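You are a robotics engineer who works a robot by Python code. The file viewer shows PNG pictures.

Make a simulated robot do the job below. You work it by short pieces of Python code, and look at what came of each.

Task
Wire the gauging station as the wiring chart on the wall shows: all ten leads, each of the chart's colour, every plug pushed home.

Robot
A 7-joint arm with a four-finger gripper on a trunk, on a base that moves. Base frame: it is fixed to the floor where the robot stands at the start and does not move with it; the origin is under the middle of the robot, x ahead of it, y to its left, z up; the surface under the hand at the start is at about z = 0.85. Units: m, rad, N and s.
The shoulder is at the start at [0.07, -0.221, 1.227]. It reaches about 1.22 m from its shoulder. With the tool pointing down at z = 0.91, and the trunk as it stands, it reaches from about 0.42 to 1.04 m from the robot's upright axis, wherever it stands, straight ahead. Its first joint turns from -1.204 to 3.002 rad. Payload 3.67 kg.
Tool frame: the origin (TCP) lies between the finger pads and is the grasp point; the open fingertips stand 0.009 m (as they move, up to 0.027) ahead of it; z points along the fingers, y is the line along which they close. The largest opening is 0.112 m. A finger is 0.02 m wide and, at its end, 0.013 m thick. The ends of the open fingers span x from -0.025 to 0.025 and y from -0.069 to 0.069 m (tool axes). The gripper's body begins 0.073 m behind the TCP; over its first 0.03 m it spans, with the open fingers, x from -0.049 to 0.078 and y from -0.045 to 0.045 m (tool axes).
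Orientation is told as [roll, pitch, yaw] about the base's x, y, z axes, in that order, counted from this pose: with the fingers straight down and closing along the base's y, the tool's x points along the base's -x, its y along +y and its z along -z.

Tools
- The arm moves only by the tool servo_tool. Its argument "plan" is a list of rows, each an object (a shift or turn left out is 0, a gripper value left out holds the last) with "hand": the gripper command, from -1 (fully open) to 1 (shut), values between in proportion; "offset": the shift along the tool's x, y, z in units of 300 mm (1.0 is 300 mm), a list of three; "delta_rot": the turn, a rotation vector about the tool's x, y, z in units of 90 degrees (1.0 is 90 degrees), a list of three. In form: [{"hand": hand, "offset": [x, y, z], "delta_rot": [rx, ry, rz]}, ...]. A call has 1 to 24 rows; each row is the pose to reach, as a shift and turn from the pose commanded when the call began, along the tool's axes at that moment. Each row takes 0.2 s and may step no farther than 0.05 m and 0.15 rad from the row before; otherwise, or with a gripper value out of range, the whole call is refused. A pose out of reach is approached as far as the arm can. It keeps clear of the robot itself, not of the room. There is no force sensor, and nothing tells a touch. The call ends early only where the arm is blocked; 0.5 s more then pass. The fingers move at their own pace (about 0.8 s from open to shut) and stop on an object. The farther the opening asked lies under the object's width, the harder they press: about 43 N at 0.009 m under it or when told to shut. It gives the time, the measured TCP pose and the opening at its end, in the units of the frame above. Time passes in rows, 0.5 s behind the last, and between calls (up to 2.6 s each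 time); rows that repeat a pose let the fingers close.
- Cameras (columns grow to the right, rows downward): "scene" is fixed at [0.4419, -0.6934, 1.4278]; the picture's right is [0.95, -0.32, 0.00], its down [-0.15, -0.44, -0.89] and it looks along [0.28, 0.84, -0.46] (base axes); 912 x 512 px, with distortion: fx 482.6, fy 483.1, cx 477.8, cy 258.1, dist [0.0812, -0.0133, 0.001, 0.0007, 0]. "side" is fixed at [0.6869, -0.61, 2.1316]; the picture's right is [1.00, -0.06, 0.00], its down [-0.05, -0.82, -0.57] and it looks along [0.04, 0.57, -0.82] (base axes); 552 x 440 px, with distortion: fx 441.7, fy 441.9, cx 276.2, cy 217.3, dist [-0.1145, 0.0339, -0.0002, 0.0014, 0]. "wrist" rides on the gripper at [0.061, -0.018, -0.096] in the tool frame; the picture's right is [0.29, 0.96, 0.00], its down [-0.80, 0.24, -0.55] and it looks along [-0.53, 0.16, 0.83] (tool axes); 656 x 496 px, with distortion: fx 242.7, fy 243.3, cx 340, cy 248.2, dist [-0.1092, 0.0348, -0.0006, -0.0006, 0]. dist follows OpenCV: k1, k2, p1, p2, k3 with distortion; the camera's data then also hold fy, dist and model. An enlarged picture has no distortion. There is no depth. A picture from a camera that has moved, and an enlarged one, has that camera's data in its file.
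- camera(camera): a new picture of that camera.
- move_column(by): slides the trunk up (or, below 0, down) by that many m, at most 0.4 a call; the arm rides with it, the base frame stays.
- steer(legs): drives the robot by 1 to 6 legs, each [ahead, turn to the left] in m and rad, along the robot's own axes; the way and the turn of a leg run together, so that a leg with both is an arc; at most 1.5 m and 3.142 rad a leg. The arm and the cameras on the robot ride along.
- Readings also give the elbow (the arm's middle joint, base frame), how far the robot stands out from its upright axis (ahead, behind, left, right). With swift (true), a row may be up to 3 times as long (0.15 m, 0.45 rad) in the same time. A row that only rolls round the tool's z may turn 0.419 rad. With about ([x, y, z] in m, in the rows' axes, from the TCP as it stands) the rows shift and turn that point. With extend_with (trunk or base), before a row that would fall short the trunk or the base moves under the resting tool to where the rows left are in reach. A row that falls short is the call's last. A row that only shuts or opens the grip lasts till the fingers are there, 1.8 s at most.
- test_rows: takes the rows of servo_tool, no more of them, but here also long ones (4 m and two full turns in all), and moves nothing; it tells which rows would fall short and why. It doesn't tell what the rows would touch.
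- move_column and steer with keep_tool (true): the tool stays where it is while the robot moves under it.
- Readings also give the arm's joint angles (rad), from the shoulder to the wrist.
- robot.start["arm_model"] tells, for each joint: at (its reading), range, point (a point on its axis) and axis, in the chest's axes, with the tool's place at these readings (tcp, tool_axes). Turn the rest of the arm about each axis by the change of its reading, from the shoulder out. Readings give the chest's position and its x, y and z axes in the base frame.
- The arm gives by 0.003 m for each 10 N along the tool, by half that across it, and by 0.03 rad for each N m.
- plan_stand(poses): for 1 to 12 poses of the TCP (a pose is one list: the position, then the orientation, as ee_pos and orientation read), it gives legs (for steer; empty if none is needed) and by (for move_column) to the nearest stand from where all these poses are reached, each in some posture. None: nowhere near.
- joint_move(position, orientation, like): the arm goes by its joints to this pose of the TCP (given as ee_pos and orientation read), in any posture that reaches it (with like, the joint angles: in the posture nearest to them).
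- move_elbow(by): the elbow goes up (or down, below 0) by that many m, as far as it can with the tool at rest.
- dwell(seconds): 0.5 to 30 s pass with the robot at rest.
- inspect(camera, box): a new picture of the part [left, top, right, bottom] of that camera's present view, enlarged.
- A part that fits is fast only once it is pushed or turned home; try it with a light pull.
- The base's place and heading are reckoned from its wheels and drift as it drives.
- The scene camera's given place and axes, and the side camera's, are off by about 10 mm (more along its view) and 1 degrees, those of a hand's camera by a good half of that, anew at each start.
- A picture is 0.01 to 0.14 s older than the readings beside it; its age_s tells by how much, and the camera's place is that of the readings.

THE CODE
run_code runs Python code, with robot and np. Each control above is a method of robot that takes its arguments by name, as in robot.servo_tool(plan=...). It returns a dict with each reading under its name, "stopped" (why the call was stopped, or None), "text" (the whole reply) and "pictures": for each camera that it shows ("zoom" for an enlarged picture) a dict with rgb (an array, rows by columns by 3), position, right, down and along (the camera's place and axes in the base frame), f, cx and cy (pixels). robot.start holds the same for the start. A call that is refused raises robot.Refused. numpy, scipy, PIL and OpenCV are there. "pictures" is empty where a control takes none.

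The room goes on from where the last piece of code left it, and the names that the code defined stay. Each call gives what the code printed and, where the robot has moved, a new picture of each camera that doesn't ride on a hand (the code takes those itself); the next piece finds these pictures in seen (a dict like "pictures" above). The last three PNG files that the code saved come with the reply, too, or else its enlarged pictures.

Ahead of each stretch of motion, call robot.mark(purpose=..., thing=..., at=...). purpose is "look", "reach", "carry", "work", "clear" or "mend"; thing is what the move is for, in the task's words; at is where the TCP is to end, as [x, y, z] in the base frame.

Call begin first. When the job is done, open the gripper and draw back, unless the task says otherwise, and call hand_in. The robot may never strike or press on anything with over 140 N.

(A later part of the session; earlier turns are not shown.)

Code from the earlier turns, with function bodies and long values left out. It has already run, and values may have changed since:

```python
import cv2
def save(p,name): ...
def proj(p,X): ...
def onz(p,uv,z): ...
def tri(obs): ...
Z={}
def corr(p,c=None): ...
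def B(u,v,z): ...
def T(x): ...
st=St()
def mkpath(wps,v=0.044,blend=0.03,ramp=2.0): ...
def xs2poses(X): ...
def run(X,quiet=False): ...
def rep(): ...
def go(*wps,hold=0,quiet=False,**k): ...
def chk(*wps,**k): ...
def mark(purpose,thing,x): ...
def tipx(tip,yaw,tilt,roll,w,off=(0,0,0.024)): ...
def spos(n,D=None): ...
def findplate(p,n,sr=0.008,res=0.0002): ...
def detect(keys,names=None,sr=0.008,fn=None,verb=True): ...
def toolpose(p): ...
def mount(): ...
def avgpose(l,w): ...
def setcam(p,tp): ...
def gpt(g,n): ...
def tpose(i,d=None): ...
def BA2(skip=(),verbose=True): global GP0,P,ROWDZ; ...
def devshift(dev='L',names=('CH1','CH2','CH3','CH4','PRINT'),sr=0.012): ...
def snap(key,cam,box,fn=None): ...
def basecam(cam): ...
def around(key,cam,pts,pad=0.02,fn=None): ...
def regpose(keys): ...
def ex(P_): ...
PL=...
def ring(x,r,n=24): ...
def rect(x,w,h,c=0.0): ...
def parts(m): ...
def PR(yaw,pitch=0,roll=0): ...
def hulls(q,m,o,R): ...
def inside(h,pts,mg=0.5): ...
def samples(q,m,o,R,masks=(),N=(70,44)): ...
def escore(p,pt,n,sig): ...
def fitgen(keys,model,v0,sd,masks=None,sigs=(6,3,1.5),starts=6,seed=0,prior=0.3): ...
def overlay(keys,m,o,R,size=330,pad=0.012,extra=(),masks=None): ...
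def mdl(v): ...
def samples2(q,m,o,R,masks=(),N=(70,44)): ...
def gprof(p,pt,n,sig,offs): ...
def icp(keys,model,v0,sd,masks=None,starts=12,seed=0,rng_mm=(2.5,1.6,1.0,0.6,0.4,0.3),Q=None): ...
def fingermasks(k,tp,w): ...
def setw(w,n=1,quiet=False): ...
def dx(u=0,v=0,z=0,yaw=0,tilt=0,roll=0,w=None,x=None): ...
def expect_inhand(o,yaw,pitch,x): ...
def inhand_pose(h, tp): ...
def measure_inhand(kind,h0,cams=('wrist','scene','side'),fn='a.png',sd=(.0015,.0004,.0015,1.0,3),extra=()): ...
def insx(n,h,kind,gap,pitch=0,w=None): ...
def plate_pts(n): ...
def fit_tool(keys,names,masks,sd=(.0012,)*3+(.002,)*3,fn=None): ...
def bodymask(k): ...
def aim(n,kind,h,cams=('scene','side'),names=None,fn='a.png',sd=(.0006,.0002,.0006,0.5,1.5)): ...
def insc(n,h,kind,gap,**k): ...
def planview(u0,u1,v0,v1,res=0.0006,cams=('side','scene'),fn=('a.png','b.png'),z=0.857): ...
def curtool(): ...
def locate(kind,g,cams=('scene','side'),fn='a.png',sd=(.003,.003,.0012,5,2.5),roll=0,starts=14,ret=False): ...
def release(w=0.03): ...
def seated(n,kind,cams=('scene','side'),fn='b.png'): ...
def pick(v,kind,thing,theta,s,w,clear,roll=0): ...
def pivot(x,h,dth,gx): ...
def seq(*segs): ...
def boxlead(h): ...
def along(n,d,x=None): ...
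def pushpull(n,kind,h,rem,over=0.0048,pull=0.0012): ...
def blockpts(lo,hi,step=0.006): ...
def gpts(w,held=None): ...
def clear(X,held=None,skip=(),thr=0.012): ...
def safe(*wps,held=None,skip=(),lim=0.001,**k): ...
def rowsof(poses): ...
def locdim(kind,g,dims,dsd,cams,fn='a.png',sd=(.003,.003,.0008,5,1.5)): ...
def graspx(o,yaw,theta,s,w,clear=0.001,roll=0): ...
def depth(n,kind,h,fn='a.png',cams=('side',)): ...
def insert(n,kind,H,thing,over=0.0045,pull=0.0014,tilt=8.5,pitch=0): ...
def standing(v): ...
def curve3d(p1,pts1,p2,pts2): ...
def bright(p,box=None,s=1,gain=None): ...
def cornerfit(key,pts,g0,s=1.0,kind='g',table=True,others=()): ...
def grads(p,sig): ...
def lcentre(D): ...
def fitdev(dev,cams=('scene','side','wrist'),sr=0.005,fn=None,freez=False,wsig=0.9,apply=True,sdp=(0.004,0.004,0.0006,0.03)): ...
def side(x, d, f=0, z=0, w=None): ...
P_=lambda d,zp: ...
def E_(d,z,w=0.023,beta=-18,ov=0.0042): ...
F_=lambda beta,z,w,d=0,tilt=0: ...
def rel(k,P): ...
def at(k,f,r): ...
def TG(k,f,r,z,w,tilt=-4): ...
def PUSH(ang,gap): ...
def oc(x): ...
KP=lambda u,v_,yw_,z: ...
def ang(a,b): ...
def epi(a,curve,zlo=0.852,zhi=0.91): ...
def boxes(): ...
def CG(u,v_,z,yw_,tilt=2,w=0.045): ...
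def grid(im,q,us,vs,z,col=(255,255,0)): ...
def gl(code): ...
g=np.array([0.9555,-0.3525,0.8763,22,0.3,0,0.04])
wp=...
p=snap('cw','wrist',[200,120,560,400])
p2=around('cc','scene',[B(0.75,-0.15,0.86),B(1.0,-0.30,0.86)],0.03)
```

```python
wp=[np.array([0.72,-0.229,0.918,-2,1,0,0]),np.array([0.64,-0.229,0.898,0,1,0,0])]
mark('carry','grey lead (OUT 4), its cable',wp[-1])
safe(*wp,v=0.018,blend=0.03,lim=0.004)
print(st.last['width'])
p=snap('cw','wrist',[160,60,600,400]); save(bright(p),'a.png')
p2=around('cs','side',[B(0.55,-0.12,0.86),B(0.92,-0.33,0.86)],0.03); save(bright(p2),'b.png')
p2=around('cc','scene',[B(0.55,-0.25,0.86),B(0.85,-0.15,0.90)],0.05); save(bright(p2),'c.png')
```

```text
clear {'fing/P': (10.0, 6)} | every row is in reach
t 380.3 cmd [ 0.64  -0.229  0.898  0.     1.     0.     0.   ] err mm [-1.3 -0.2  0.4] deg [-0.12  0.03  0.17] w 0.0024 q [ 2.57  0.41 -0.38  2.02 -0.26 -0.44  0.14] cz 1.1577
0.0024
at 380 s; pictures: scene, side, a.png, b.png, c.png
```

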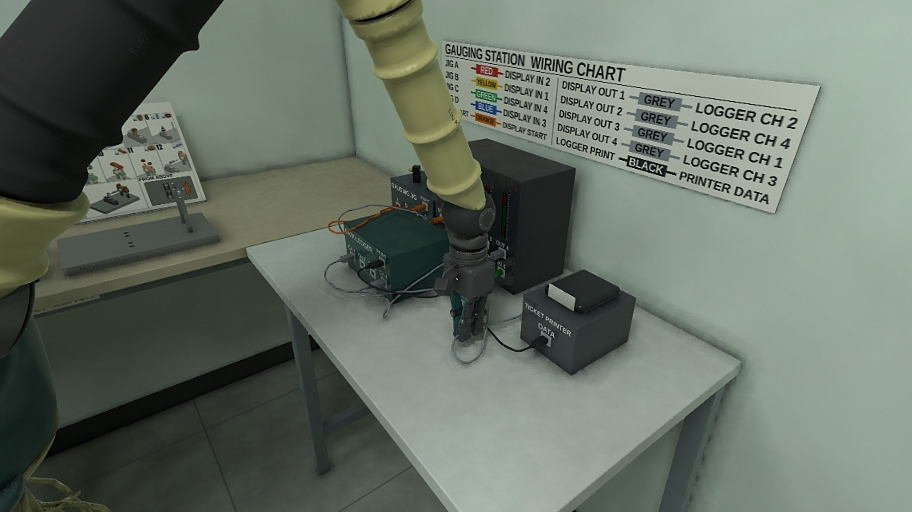

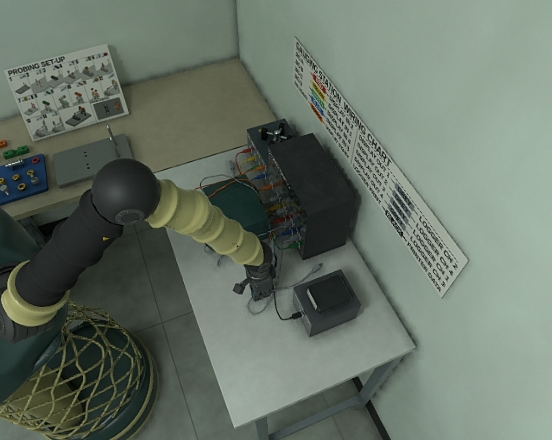

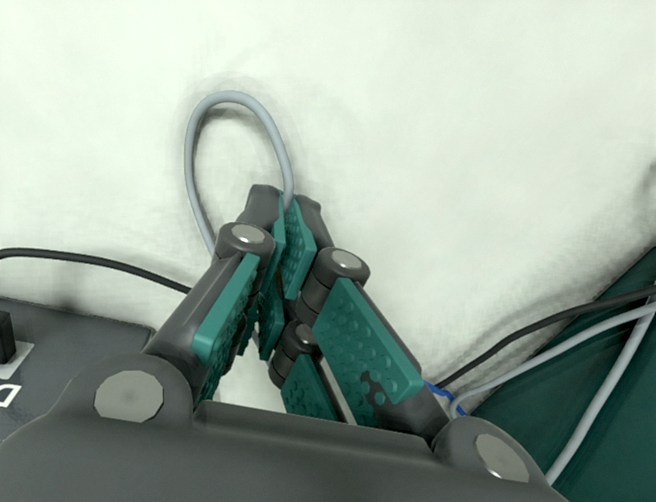

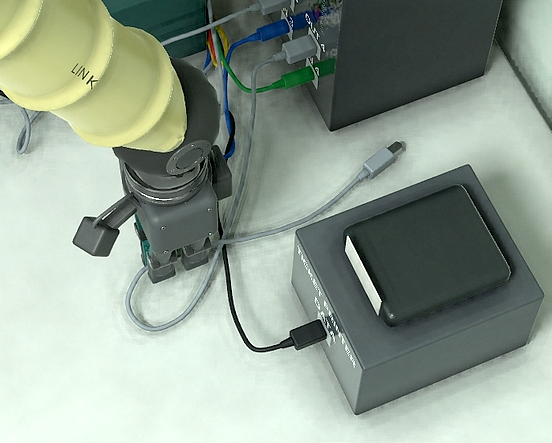

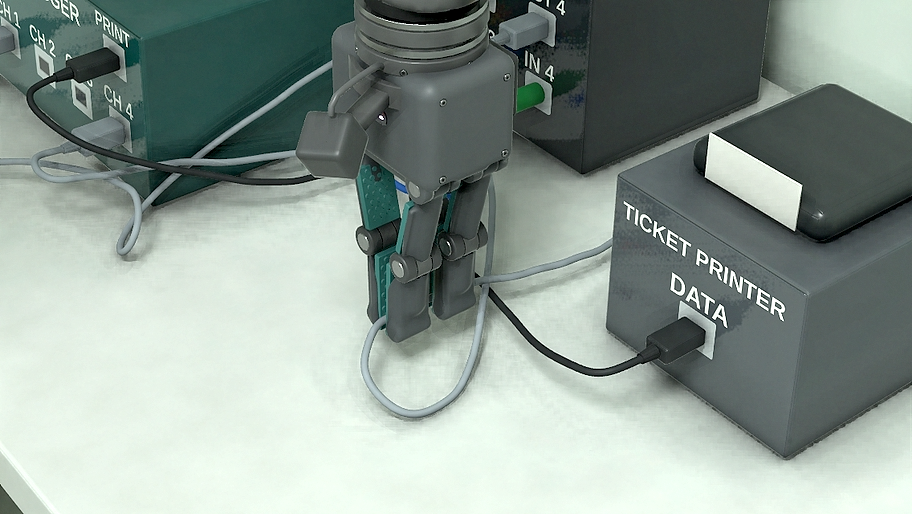

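```python
q=corr(Z['cs']); a_=T(onz(q,np.array([389,153]),0.857)); b_=T(onz(q,np.array([366,171]),0.857)); print(a_,b_)
v4=locate('g',[a_[0],a_[1],0.8571,np.degrees(np.arctan2(*(a_-b_)[1::-1])),0],cams=('side',),sd=(.004,.004,.0003,6,2),fn='a.png')
gg=graspx(v4,v4[3],1,0.008,0.03); x0=st.x.copy()
try: st.x=gg; print(gg,clear([gg],thr=0.03))
finally: st.x=x0
p2=around('cc','scene',[B(0.68,-0.22,0.87)],0.03); save(bright(p2),'c.png')
p2=around('cs2','side',[B(0.68,-0.22,0.87)],0.05); save(bright(p2),'b.png')
print(PL['g'])
```

```text
[ 0.8588 -0.1992  0.857 ] [ 0.8316 -0.2075  0.857 ]
plug [ 0.8587 -0.2011  0.8571 11.8966 -0.4534] [-36.2, -36.2, -36.2, -36.1, -36.1] sd [0.25 0.21 0.3 ] [0.7 1.5]
[ 0.826  -0.208   0.8792 11.8966  1.      0.      0.03  ] {'body/D': (0.5, 0), 'body/P': (19.3, 0), 'box/D': (21.2, 0), 'cam/P': (19.1, 0), 'wrist/D': (-2.2, 0), 'fing/D': (8.1, 0), 'fing/P': (27.2, 0)}
{'kind': 'box', 'w': 0.008, 'h': 0.0061, 'Lb': 0.0273, 'pw': 0.0059, 'ph': 0.0039, 'Lp': 0.0122}
at 380 s; pictures: a.png, c.png, b.png
```

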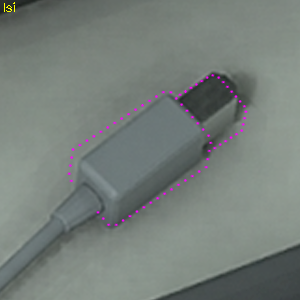

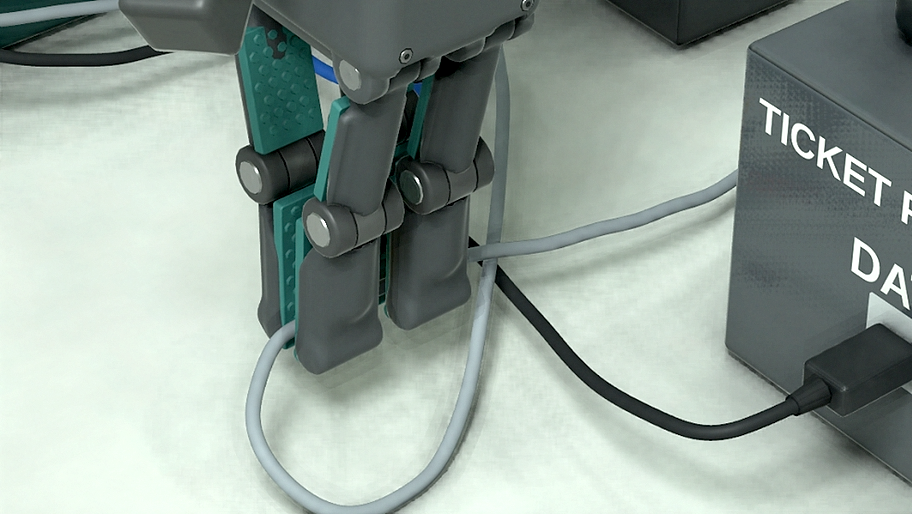

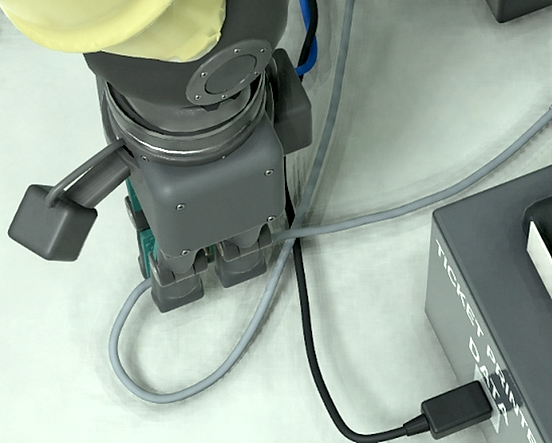

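```python
ims=[]
for r0,z0 in ((0,0.8571),(25,0.859),(-25,0.859),(90,0.859)):
    v_,im=locate('g',[0.859,-0.2,z0,12,0,r0],cams=('side',),sd=(.004,.004,.001,6,3,10),fn=None,ret=True); ims.append(im)
save(np.hstack(ims),'a.png')
save(bright(Z['lsi']),'b.png')
```

```text
plug [ 0.8589 -0.2008  0.8571 14.812   0.129  13.6533] [-43.1, -43.0, -42.8, -42.8, -42.8] sd [0.42 0.49 0.99] [0.9 2.1 2. ]
plug [ 0.858  -0.2015  0.8589 15.8629  0.5708 17.0471] [-44.8, -44.8, -44.7, -44.5, -44.2] sd [0.39 0.48 0.99] [0.9 2.  1.8]
plug [  0.8602  -0.2009   0.859   14.8867   0.5902 -46.6504] [-38.5, -38.4, -36.7, -36.6, -35.8] sd [0.39 0.49 0.99] [0.9 1.7 2.2]
plug [ 0.8578 -0.2016  0.8589 15.0304  2.2908 89.1059] [-47.1, -46.9, -46.9, -46.7, -46.2] sd [0.37 0.48 0.99] [0.6 1.2 1.5]
at 380 s; pictures: a.png, b.png
```

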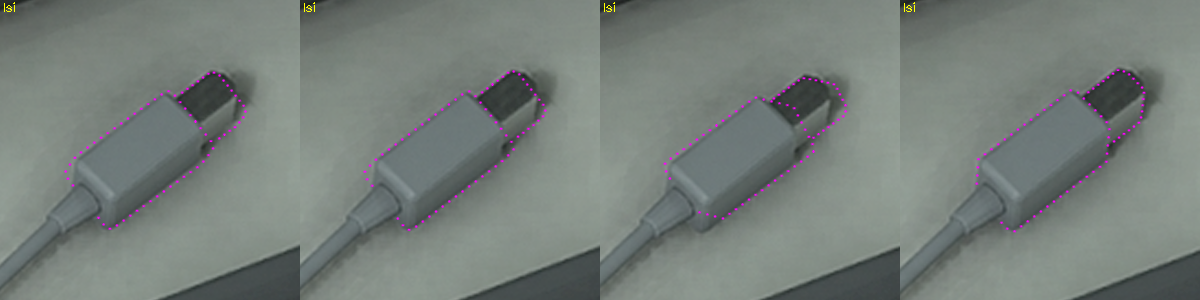

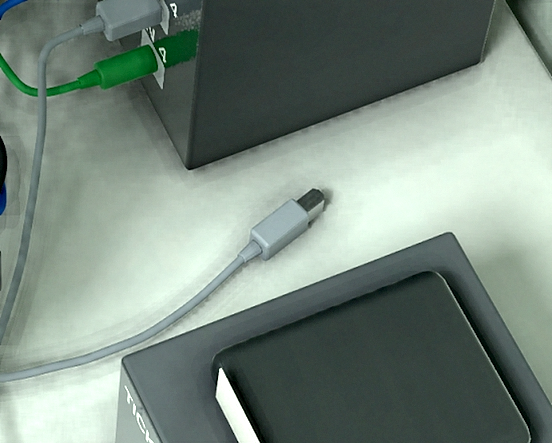

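```python
wp=[tipx([0.61,-0.232,0.876],0,1,28,0),tipx([0.58,-0.235,0.878],0,1,55,0)]
print(wp, clear(mkpath(wp),thr=0.03), chk(*wp)[:200])
mark('work','grey lead (OUT 4), its cable',wp[-1])
safe(*wp,v=0.015,blend=0.01,lim=0.004)
print(st.last['width'])
p2=around('cs','side',[B(0.55,-0.12,0.86),B(0.88,-0.3,0.86)],0.03); save(bright(p2),'b.png')
ims=[]
for r0,z0 in ((0,0.8571),(90,0.859)):
    v_,im=locate('g',[0.80,-0.212,z0,10,0,r0],cams=('side',),sd=(.008,.006,.001,8,3,6),fn=None,ret=True); ims.append(im)
save(np.hstack(ims),'a.png')
```

```text
[array([ 0.6096, -0.2433,  0.8972,  0.    ,  1.    , 28.    ,  0.    ]), array([ 0.5796, -0.2547,  0.8918,  0.    ,  1.    , 55.    ,  0.    ])] {} every row is in reach
clear {} | every row is in reach
t 382.7 cmd [ 0.5796 -0.2547  0.8918  0.      1.     55.      0.    ] err mm [ 0.3  1.8 -0.4] deg [0.14 0.3  0.11] w 0.0024 q [ 2.97  1.03 -0.65  1.99  0.35 -0.76 -0.76] cz 1.158
0.0024
plug [ 0.7986 -0.2056  0.8571 14.437  -0.168   1.401 ] [-40.3, -29.2, -25.9, -25.5, -24.5] sd [0.37 0.48 0.99] [0.8 1.8 2.7]
plug [ 0.7973 -0.206   0.859  13.8434 -0.0745 86.6467] [-46.8, -39.6, -29.7, -28.9, -28.3] sd [0.33 0.49 0.99] [0.7 1.4 1.8]
at 383 s; pictures: scene, side, b.png, a.png
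```

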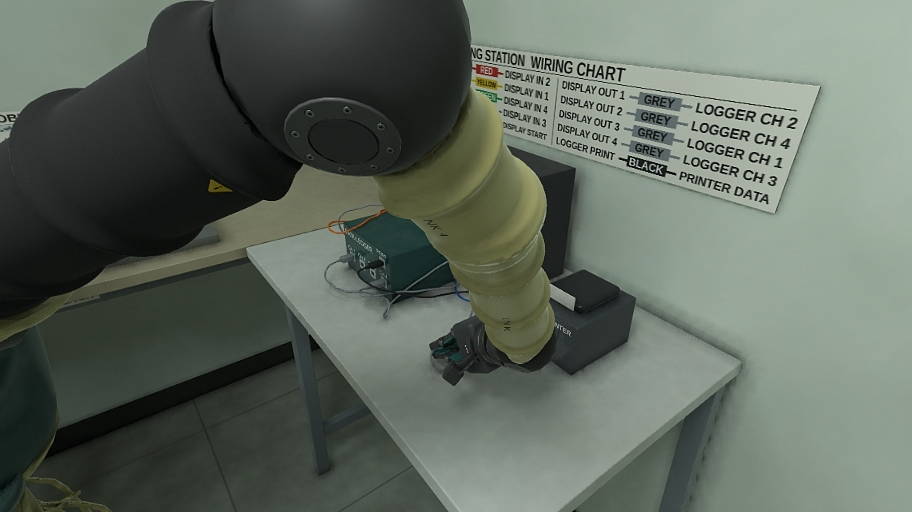

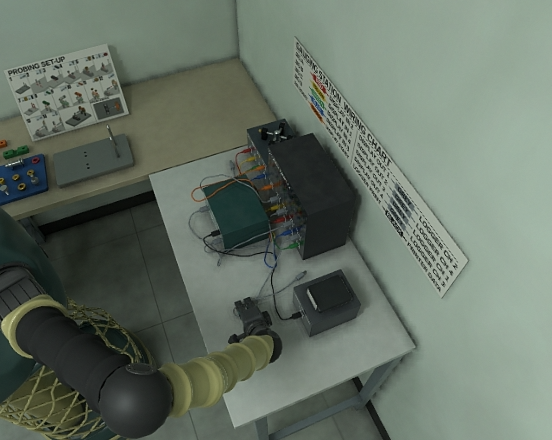

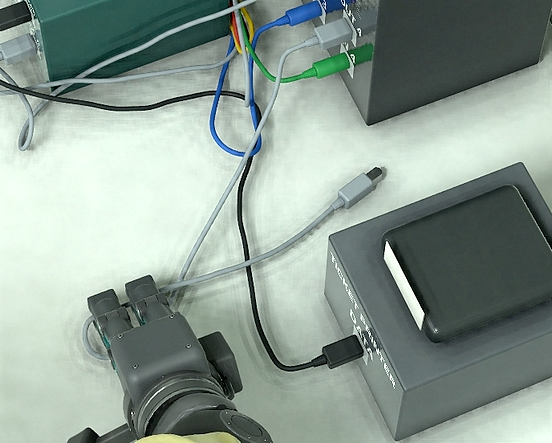

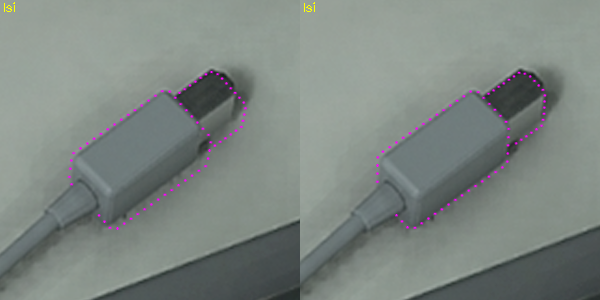

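```python
wp=[tipx([0.60,-0.228,0.94],0,1,50,0),tipx([0.635,-0.218,0.985],0,1,45,0)]
print(wp, clear(mkpath(wp),thr=0.03), chk(*wp)[:200])
mark('work','grey lead (OUT 4), its cable',wp[-1])
safe(*wp,v=0.02,blend=0.02,lim=0.004)
print(st.last['width'])
p2=around('cs','side',[B(0.6,-0.12,0.86),B(0.88,-0.3,0.9)],0.03); save(bright(p2),'b.png')
p2=around('cc','scene',[B(0.62,-0.21,0.99),B(0.82,-0.2,0.86)],0.03); save(bright(p2),'c.png')
p=snap('cw','wrist',[160,100,600,440]); save(bright(p),'a.png')
```

```text
[array([ 0.5996, -0.2464,  0.9554,  0.    ,  1.    , 50.    ,  0.    ]), array([ 0.6346, -0.235 ,  1.002 ,  0.    ,  1.    , 45.    ,  0.    ])] {} every row is in reach
clear {} | every row is in reach
t 385.0 cmd [ 0.6346 -0.235   1.002   0.      1.     45.      0.    ] err mm [ 0.8 -1.1  0.6] deg [ 0.45  0.3  -0.03] w 0.0024 q [ 2.77  0.58 -0.6   1.94  0.67 -0.94 -0.83] cz 1.157
0.0024
at 385 s; pictures: scene, side, b.png, c.png, a.png
```

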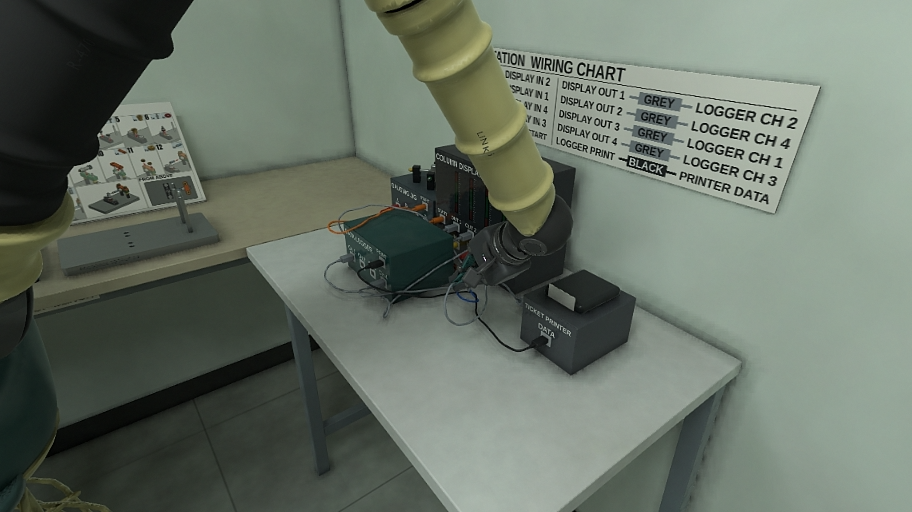

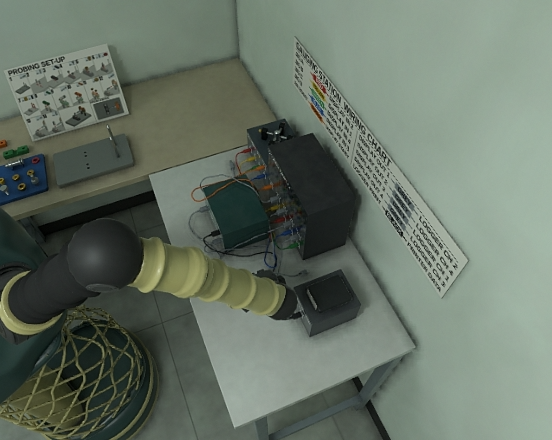

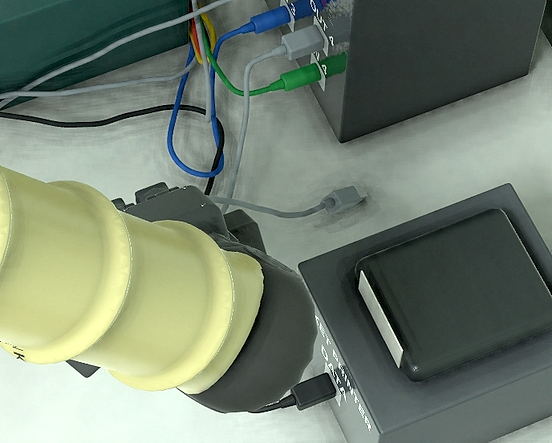

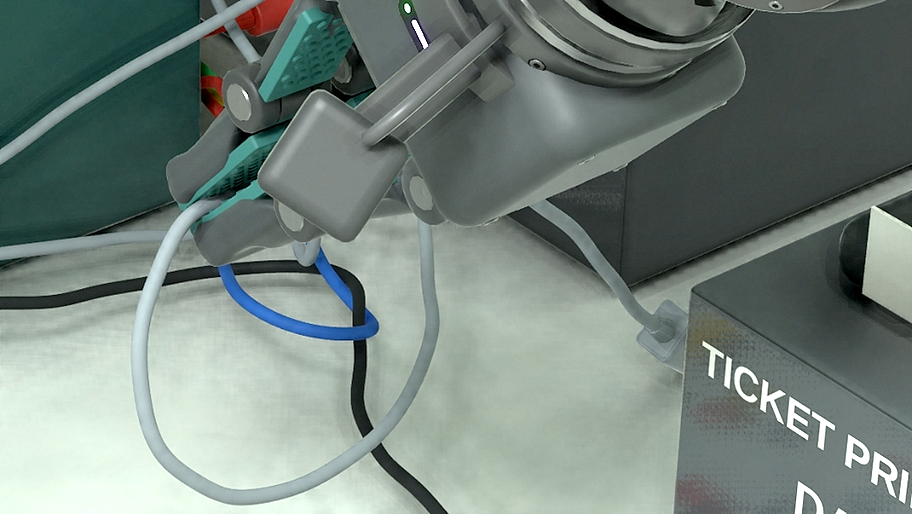

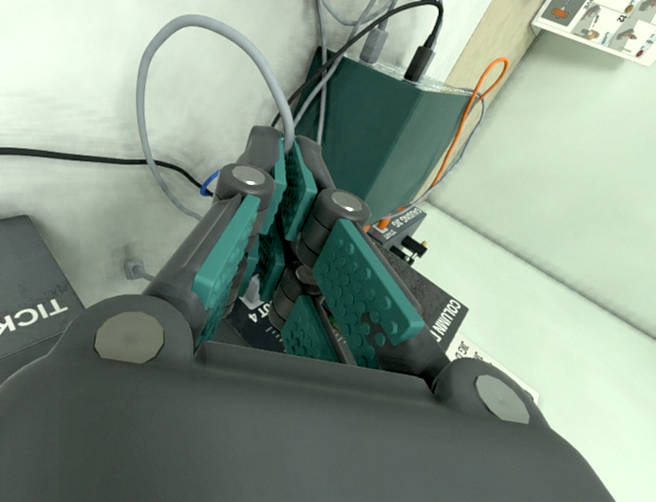

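```python
tail,e=tri([(corr(Z['cs']),(332,202)),(corr(Z['cc']),(662,329))]); print(T(tail),e)
ims=[]; tl=T(tail)
for pit in (-45,45):
  for r0 in (0,45,90,135):
    R_=PR(-3,pit,r0); o_=T(tail+0.0273*R_[:,0])
    if o_[2]>tl[2]: continue
    v_,im=locate('g',[*o_,-3,pit,r0],cams=('side','scene','wrist'),sd=(.003,.003,.003,10,10,15),fn=None,ret=True,starts=10); ims.append(im)
save(np.vstack(ims),'a.png')
```

```text
[ 0.7858 -0.2113  0.8812] [array([-0.7, -0.6]), array([1.5, 0.8])]
plug [  0.8043  -0.2114   0.861    2.7917 -43.8972   2.565 ] [-52.0, -51.2, -49.6, -47.0, -45.6] sd [0.25 0.26 0.3 ] [0.8 0.5 0.9]
plug [  0.8043  -0.2116   0.8649  11.0475 -47.4406  60.2482] [-49.3, -48.0, -47.3, -47.2, -46.8] sd [0.26 0.27 0.35] [1.1 0.5 1.2]
plug [  0.8047  -0.2105   0.862    1.3391 -46.703   95.1729] [-56.1, -55.7, -54.8, -54.1, -52.4] sd [0.21 0.23 0.3 ] [0.9 0.4 0.9]
plug [  0.8042  -0.2101   0.8621   3.2619 -50.6072 132.0377] [-46.1, -45.7, -44.6, -44.1, -43.8] sd [0.27 0.29 0.36] [1.3 0.5 1.3]
at 385 s; pictures: a.png
```

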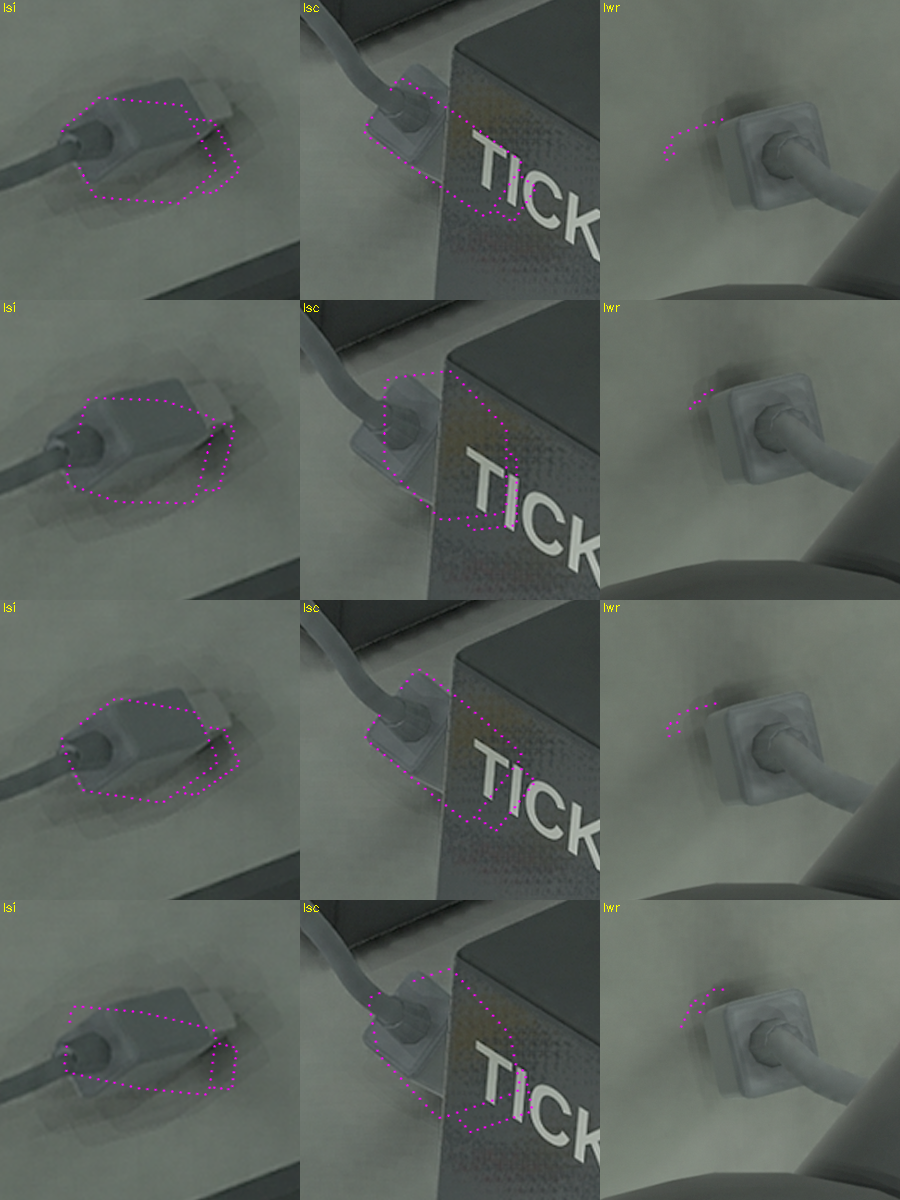

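```python
ims=[]
for r0 in (0,30,60,90,120,150):
    R_=PR(22,-35,r0); o_=T(tail+0.0273*R_[:,0])
    v_,im=locate('g',[*o_,22,-35,r0],cams=('side','scene','wrist'),sd=(.002,.002,.002,6,6,10),fn=None,ret=True,starts=10); ims.append(cv2.resize(im,None,fx=0.7,fy=0.7,interpolation=cv2.INTER_AREA))
save(np.hstack([np.vstack(ims[:3]),np.vstack(ims[3:])]),'a.png')
save(bright(Z['lwr']),'b.png'); save(bright(Z['lsi']),'c.png')
```

```text
plug [  0.8063  -0.2059   0.8699  21.0184 -23.8803  14.096 ] [-53.7, -52.1, -51.9, -45.8, -45.7] sd [0.34 0.27 0.34] [0.9 0.8 1.5]
plug [  0.8064  -0.2044   0.8652  21.9137 -31.7173  26.56  ] [-53.6, -51.8, -51.3, -51.3, -49.9] sd [0.29 0.26 0.35] [1.  0.8 1.4]
plug [  0.8042  -0.2052   0.8646  17.6425 -44.2096  67.9652] [-50.5, -46.6, -44.8, -44.3, -42.5] sd [0.28 0.27 0.35] [0.9 0.5 1.2]
plug [  0.805   -0.2061   0.8653  16.4384 -38.9428  99.0761] [-64.8, -64.0, -63.9, -62.1, -60.7] sd [0.24 0.25 0.31] [0.9 0.7 1.3]
plug [  0.8052  -0.2053   0.8653  20.1569 -38.7535 116.4931] [-57.9, -56.4, -55.2, -54.7, -53.8] sd [0.27 0.28 0.36] [1.1 0.6 1.3]
plug [  0.8057  -0.2053   0.8665  20.2028 -36.7958 141.5981] [-50.7, -50.7, -48.7, -48.5, -47.3] sd [0.28 0.26 0.32] [0.8 0.5 0.9]
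at 385 s; pictures: a.png, b.png, c.png
```

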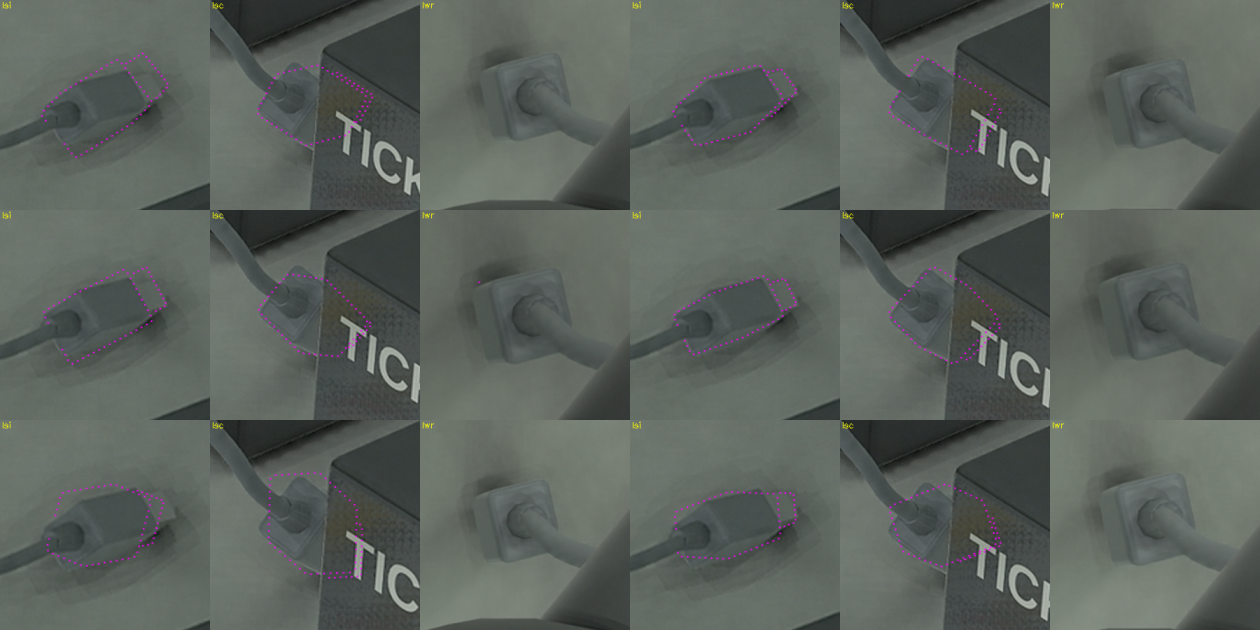

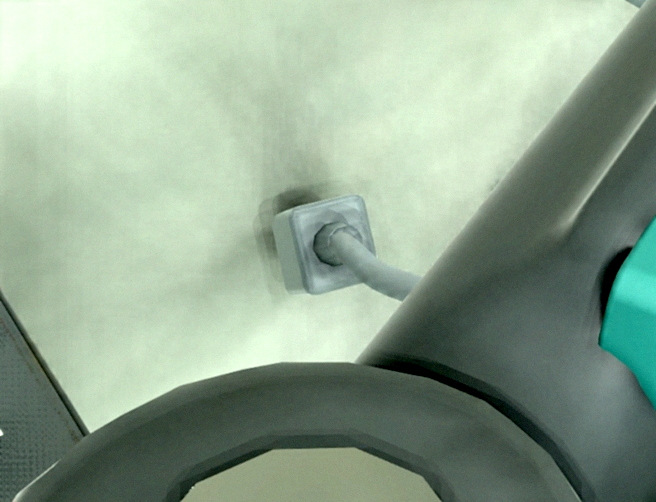

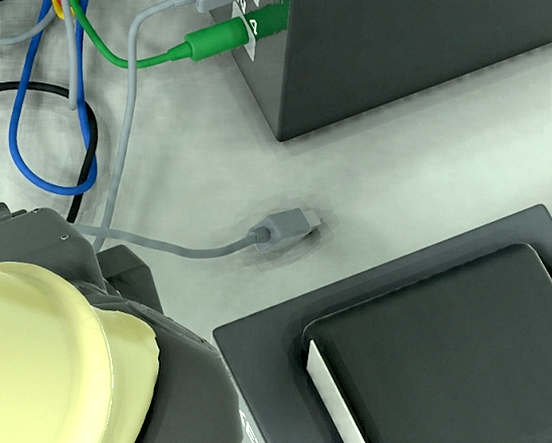

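```python
wp=[tipx([0.633,-0.22,0.998],0,1,10,0),tipx([0.63,-0.222,0.995],0,1,-35,0)]
print(wp, clear(mkpath(wp),thr=0.03), chk(*wp)[:200])
mark('work','grey lead (OUT 4), its cable',wp[-1])
safe(*wp,v=0.02,blend=0.002,lim=0.004)
print(st.last['width'])
p2=around('cs','side',[B(0.75,-0.2,0.86),B(0.83,-0.22,0.88)],0.03); save(bright(p2),'b.png')
p2=around('cc','scene',[B(0.75,-0.2,0.86),B(0.83,-0.22,0.88)],0.03); save(bright(p2),'c.png')
p=snap('cw','wrist',[160,100,600,440]); save(bright(p),'a.png')
```

```text
[array([ 0.6326, -0.2242,  1.0216,  0.    ,  1.    , 10.    ,  0.    ]), array([  0.6296,  -0.2082,   1.0147,   0.    ,   1.    , -35.    ,   0.    ])] {} would fall short: row 12 (row 12: the arm would meet the robot's body; short by 0.002 m and 0.087 rad; another posture of the arm reaches the last pose; with extend_with the robot looks for a place fr
clear {} | would fall short: row 12 (row 12: the arm would meet the robot's body; short by 0.002 m and 0.087 rad; another posture of the arm reaches the last pose; with extend_with the robot looks for a place fr
Traceback (most recent call last):
  File "code209", line 5, in <module>
    safe(*wp,v=0.02,blend=0.002,lim=0.004)
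    ~~~~^^^^^^^^^^^^^^^^^^^^^^^^^^^^^^^^^^
  File "code42", line 39, in safe
    if any(d<lim*1e3 for d,i in c.values()) or not t.startswith('every'): raise RuntimeError('path not safe')
                                                                          ^^^^^^^^^^^^^^^^^^^^^^^^^^^^^^^^^^^
RuntimeError: path not safe
at 385 s; pictures: scene, side
```

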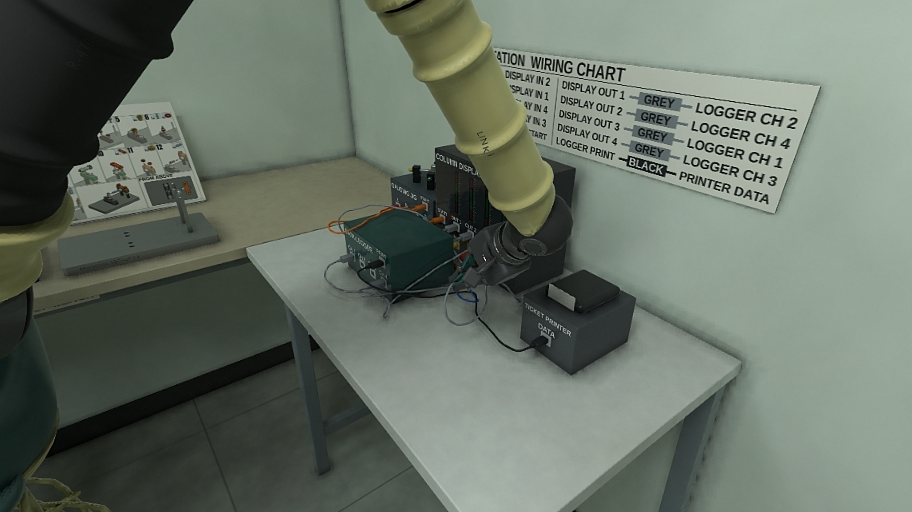

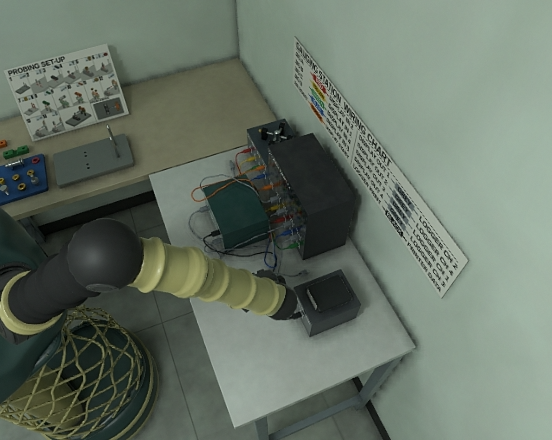

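```python
for yw_,tl_,rl in ((0,1,-15),(0,1,-22),(0,1,-28),(0,-12,-28),(0,-12,-35),(0,-20,-40),(15,-12,-30),(20,-15,-35)):
    wp=[tipx([0.633,-0.22,0.998],yw_/2,tl_/2,10,0),tipx([0.635,-0.222,0.995],yw_,tl_,rl,0)]
    w2=wp+[tipx([0.59,-0.232,0.90],yw_,tl_/2,rl*0.8,0)]
    print(yw_,tl_,rl, clear(mkpath(w2),thr=0.03), chk(*wp)[:100],'|',chk(*w2)[:100])
```

```text
0 1 -15 {} every row is in reach | every row is in reach
0 1 -22 {} every row is in reach | every row is in reach
0 1 -28 {} every row is in reach | every row is in reach
0 -12 -28 {} every row is in reach | every row is in reach
0 -12 -35 {} every row is in reach | every row is in reach
0 -20 -40 {} every row is in reach | every row is in reach
15 -12 -30 {} every row is in reach | every row is in reach
20 -15 -35 {} every row is in reach | every row is in reach
at 385 s; pictures: scene, side
```

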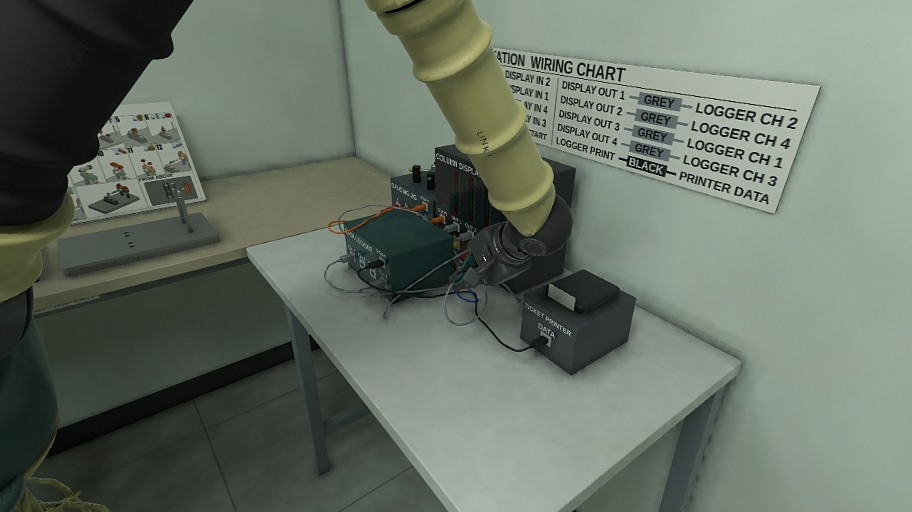

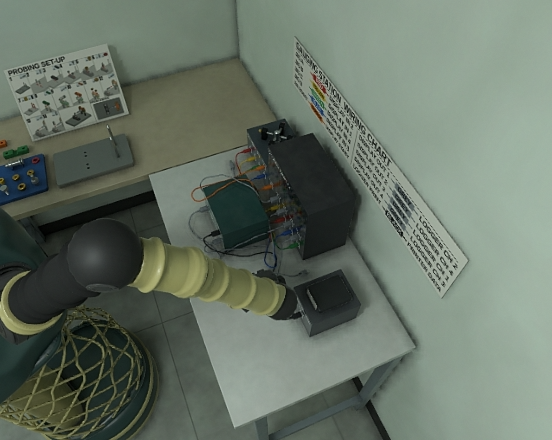

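```python
wp=[tipx([0.635,-0.22,1.008],0,-5,10,0),tipx([0.637,-0.222,1.015],0,-10,-32,0)]
mark('work','grey lead (OUT 4), its cable',wp[-1])
safe(*wp,v=0.02,blend=0.002,lim=0.004)
print(st.last['width'])
p2=around('cs','side',[B(0.75,-0.2,0.86),B(0.83,-0.22,0.88)],0.03); save(bright(p2),'b.png')
p2=around('cc','scene',[B(0.75,-0.2,0.86),B(0.83,-0.22,0.88)],0.03); save(bright(p2),'c.png')
p=snap('cw','wrist',[160,100,600,440]); save(bright(p),'a.png')
```

```text
clear {} | every row is in reach
t 388.6 cmd [  0.6412  -0.2095   1.035    0.     -10.     -32.       0.    ] err mm [-1.1  0.3 -0.2] deg [-0.1   0.03 -0.21] w 0.0024 q [ 2.39 -0.25 -0.64  1.89  0.04 -0.9   0.03] cz 1.1572
0.0024
at 389 s; pictures: scene, side, b.png, c.png, a.png
```

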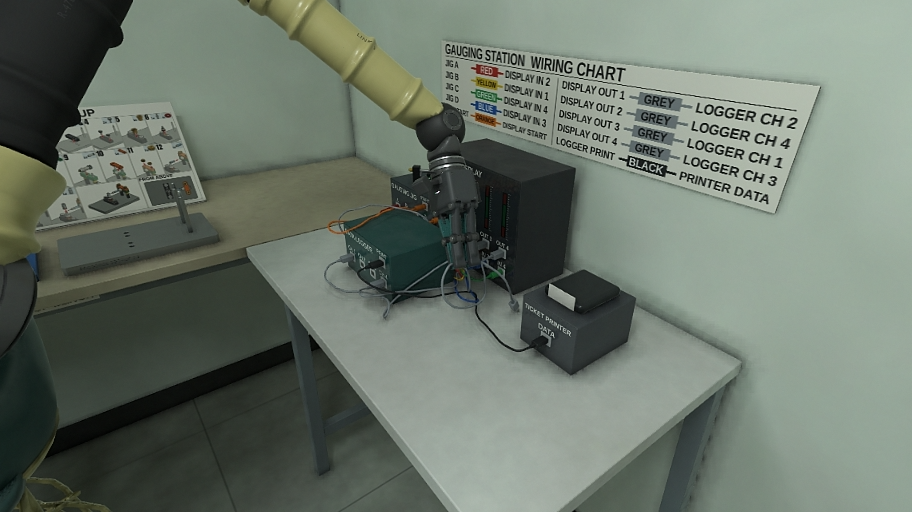

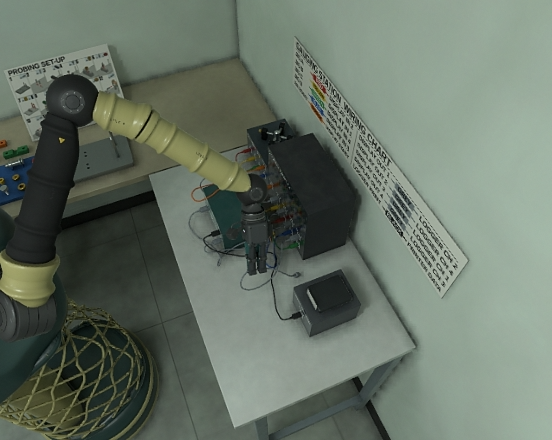

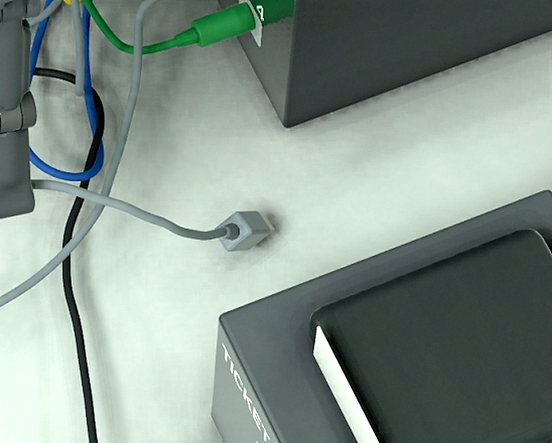

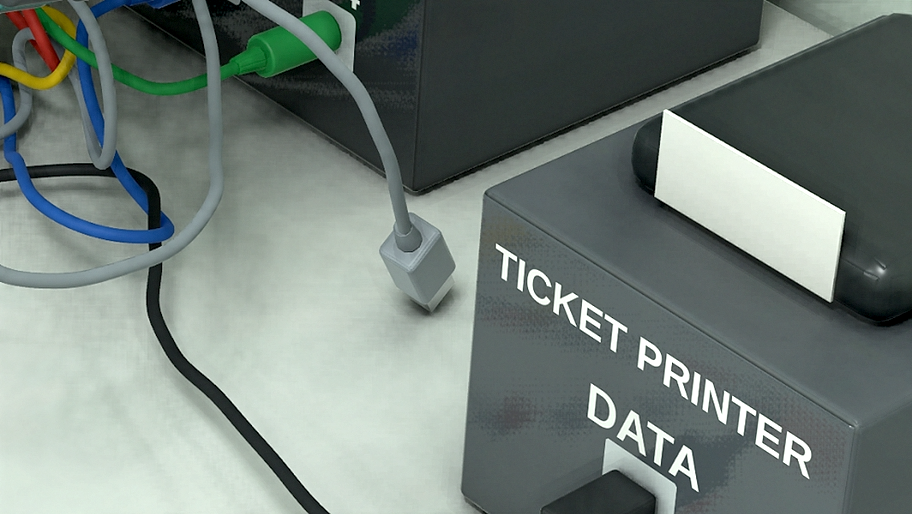

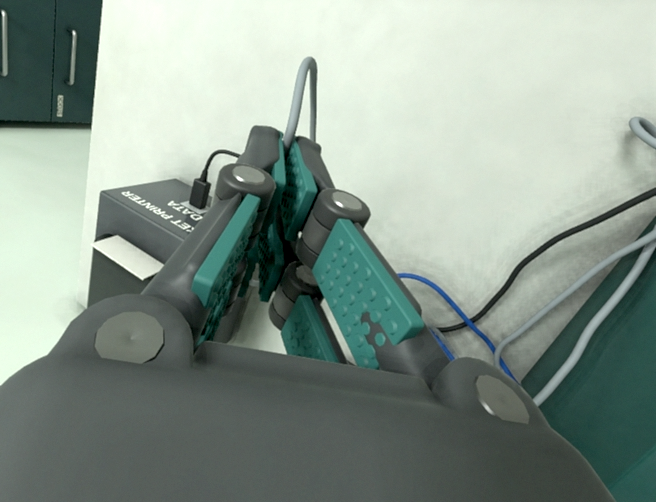

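```python
tail,e=tri([(corr(Z['cs']),(234,231)),(corr(Z['cc']),(408,240))]); print(T(tail),e)
tip_,e=tri([(corr(Z['cs']),(268,226)),(corr(Z['cc']),(433,297))]); print(T(tip_),e)
d_=T(tip_)-T(tail); y_=np.degrees(np.arctan2(d_[1],d_[0])); p_=np.degrees(np.arctan2(d_[2],np.hypot(*d_[:2]))); print(y_,p_,np.linalg.norm(d_))
ims=[]
for r0 in (0,30,60,90,120,150):
    R_=PR(y_,p_,r0); o_=T(tail+0.0273*R_[:,0])
    v_,im=locate('g',[*o_,y_,p_,r0],cams=('side','scene'),sd=(.002,.002,.002,8,6,10),fn=None,ret=True,starts=10); ims.append(im)
save(np.hstack([np.vstack(ims[:3]),np.vstack(ims[3:])]),'a.png')
```

```text
[ 0.7657 -0.2122  0.8867] [array([-1.2, -1. ]), array([1.8, 0.9])]
[ 0.7914 -0.1984  0.8488] [array([-1. , -0.9]), array([1.5, 0.8])]
28.27616118181699 -52.393225852797976 0.047883678483164396
plug [  0.7794  -0.2043   0.8643  34.3661 -56.2104  11.7214] [-56.0, -55.5, -53.3, -52.8, -52.8] sd [0.28 0.28 0.33] [0.9 0.5 1. ]
plug [  0.7802  -0.2046   0.8629  28.3511 -51.6762  28.8666] [-60.4, -53.4, -53.1, -52.5, -51.7] sd [0.21 0.22 0.31] [0.7 0.5 0.8]
plug [  0.78    -0.2056   0.8653  25.1587 -52.7031  86.4008] [-63.9, -51.9, -51.5, -51.2, -50.6] sd [0.25 0.23 0.32] [1.  0.5 0.9]
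plug [  0.7795  -0.2061   0.8655  21.849  -54.2903 101.5298] [-79.0, -77.4, -77.1, -75.3, -75.1] sd [0.17 0.19 0.25] [0.7 0.4 0.7]
plug [  0.7796  -0.206    0.8652  22.4195 -54.7881 111.8926] [-69.4, -69.3, -67.6, -64.0, -60.7] sd [0.19 0.21 0.29] [0.8 0.5 0.8]
plug [  0.7791  -0.2055   0.864   36.2414 -53.0499 144.9081] [-53.6, -52.7, -49.7, -49.2, -47.7] sd [0.25 0.28 0.34] [0.7 0.5 0.9]
at 389 s; pictures: a.png
```

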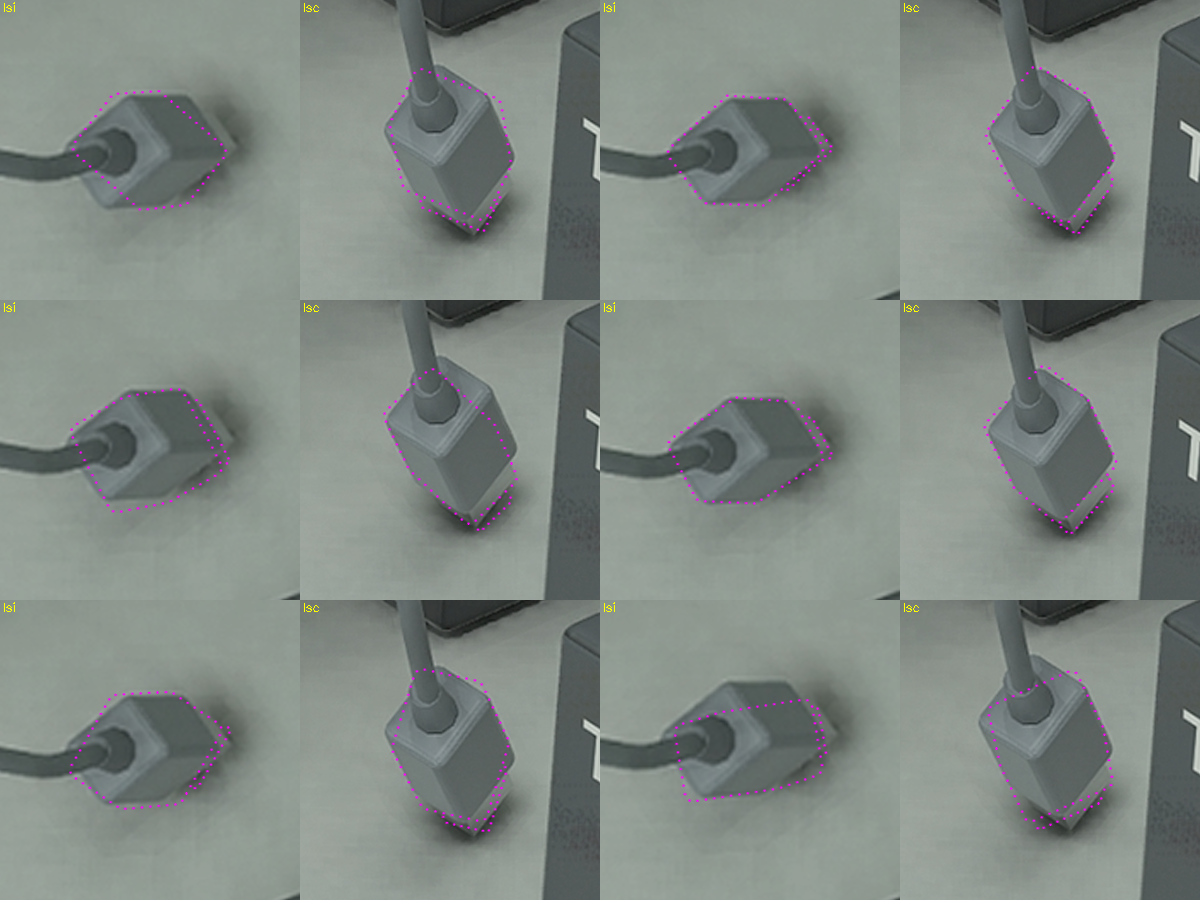

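```python
p2=around('cc','scene',[spos('CH2'),spos('CH3')],0.012); 
uv=proj(corr(p2),np.array([spos('CH2'),spos('CH3')])); c_=uv.mean(0).astype(int); print(p2['rgb'].shape,uv)
save(bright(p2,[c_[0]-130,c_[1]-110,c_[0]+130,c_[1]+110],3),'a.png')
p3=Z['lsc']; uv=proj(corr(p3),B(0.78,-0.205,0.865)).astype(int)
save(bright(p3,[uv[0]-90,uv[1]-110,uv[0]+90,uv[1]+70],4),'b.png')
```

```text
(514, 912, 3) [[420.0812 228.863 ]
 [492.4141 289.0874]]
at 389 s; pictures: a.png, b.png
```

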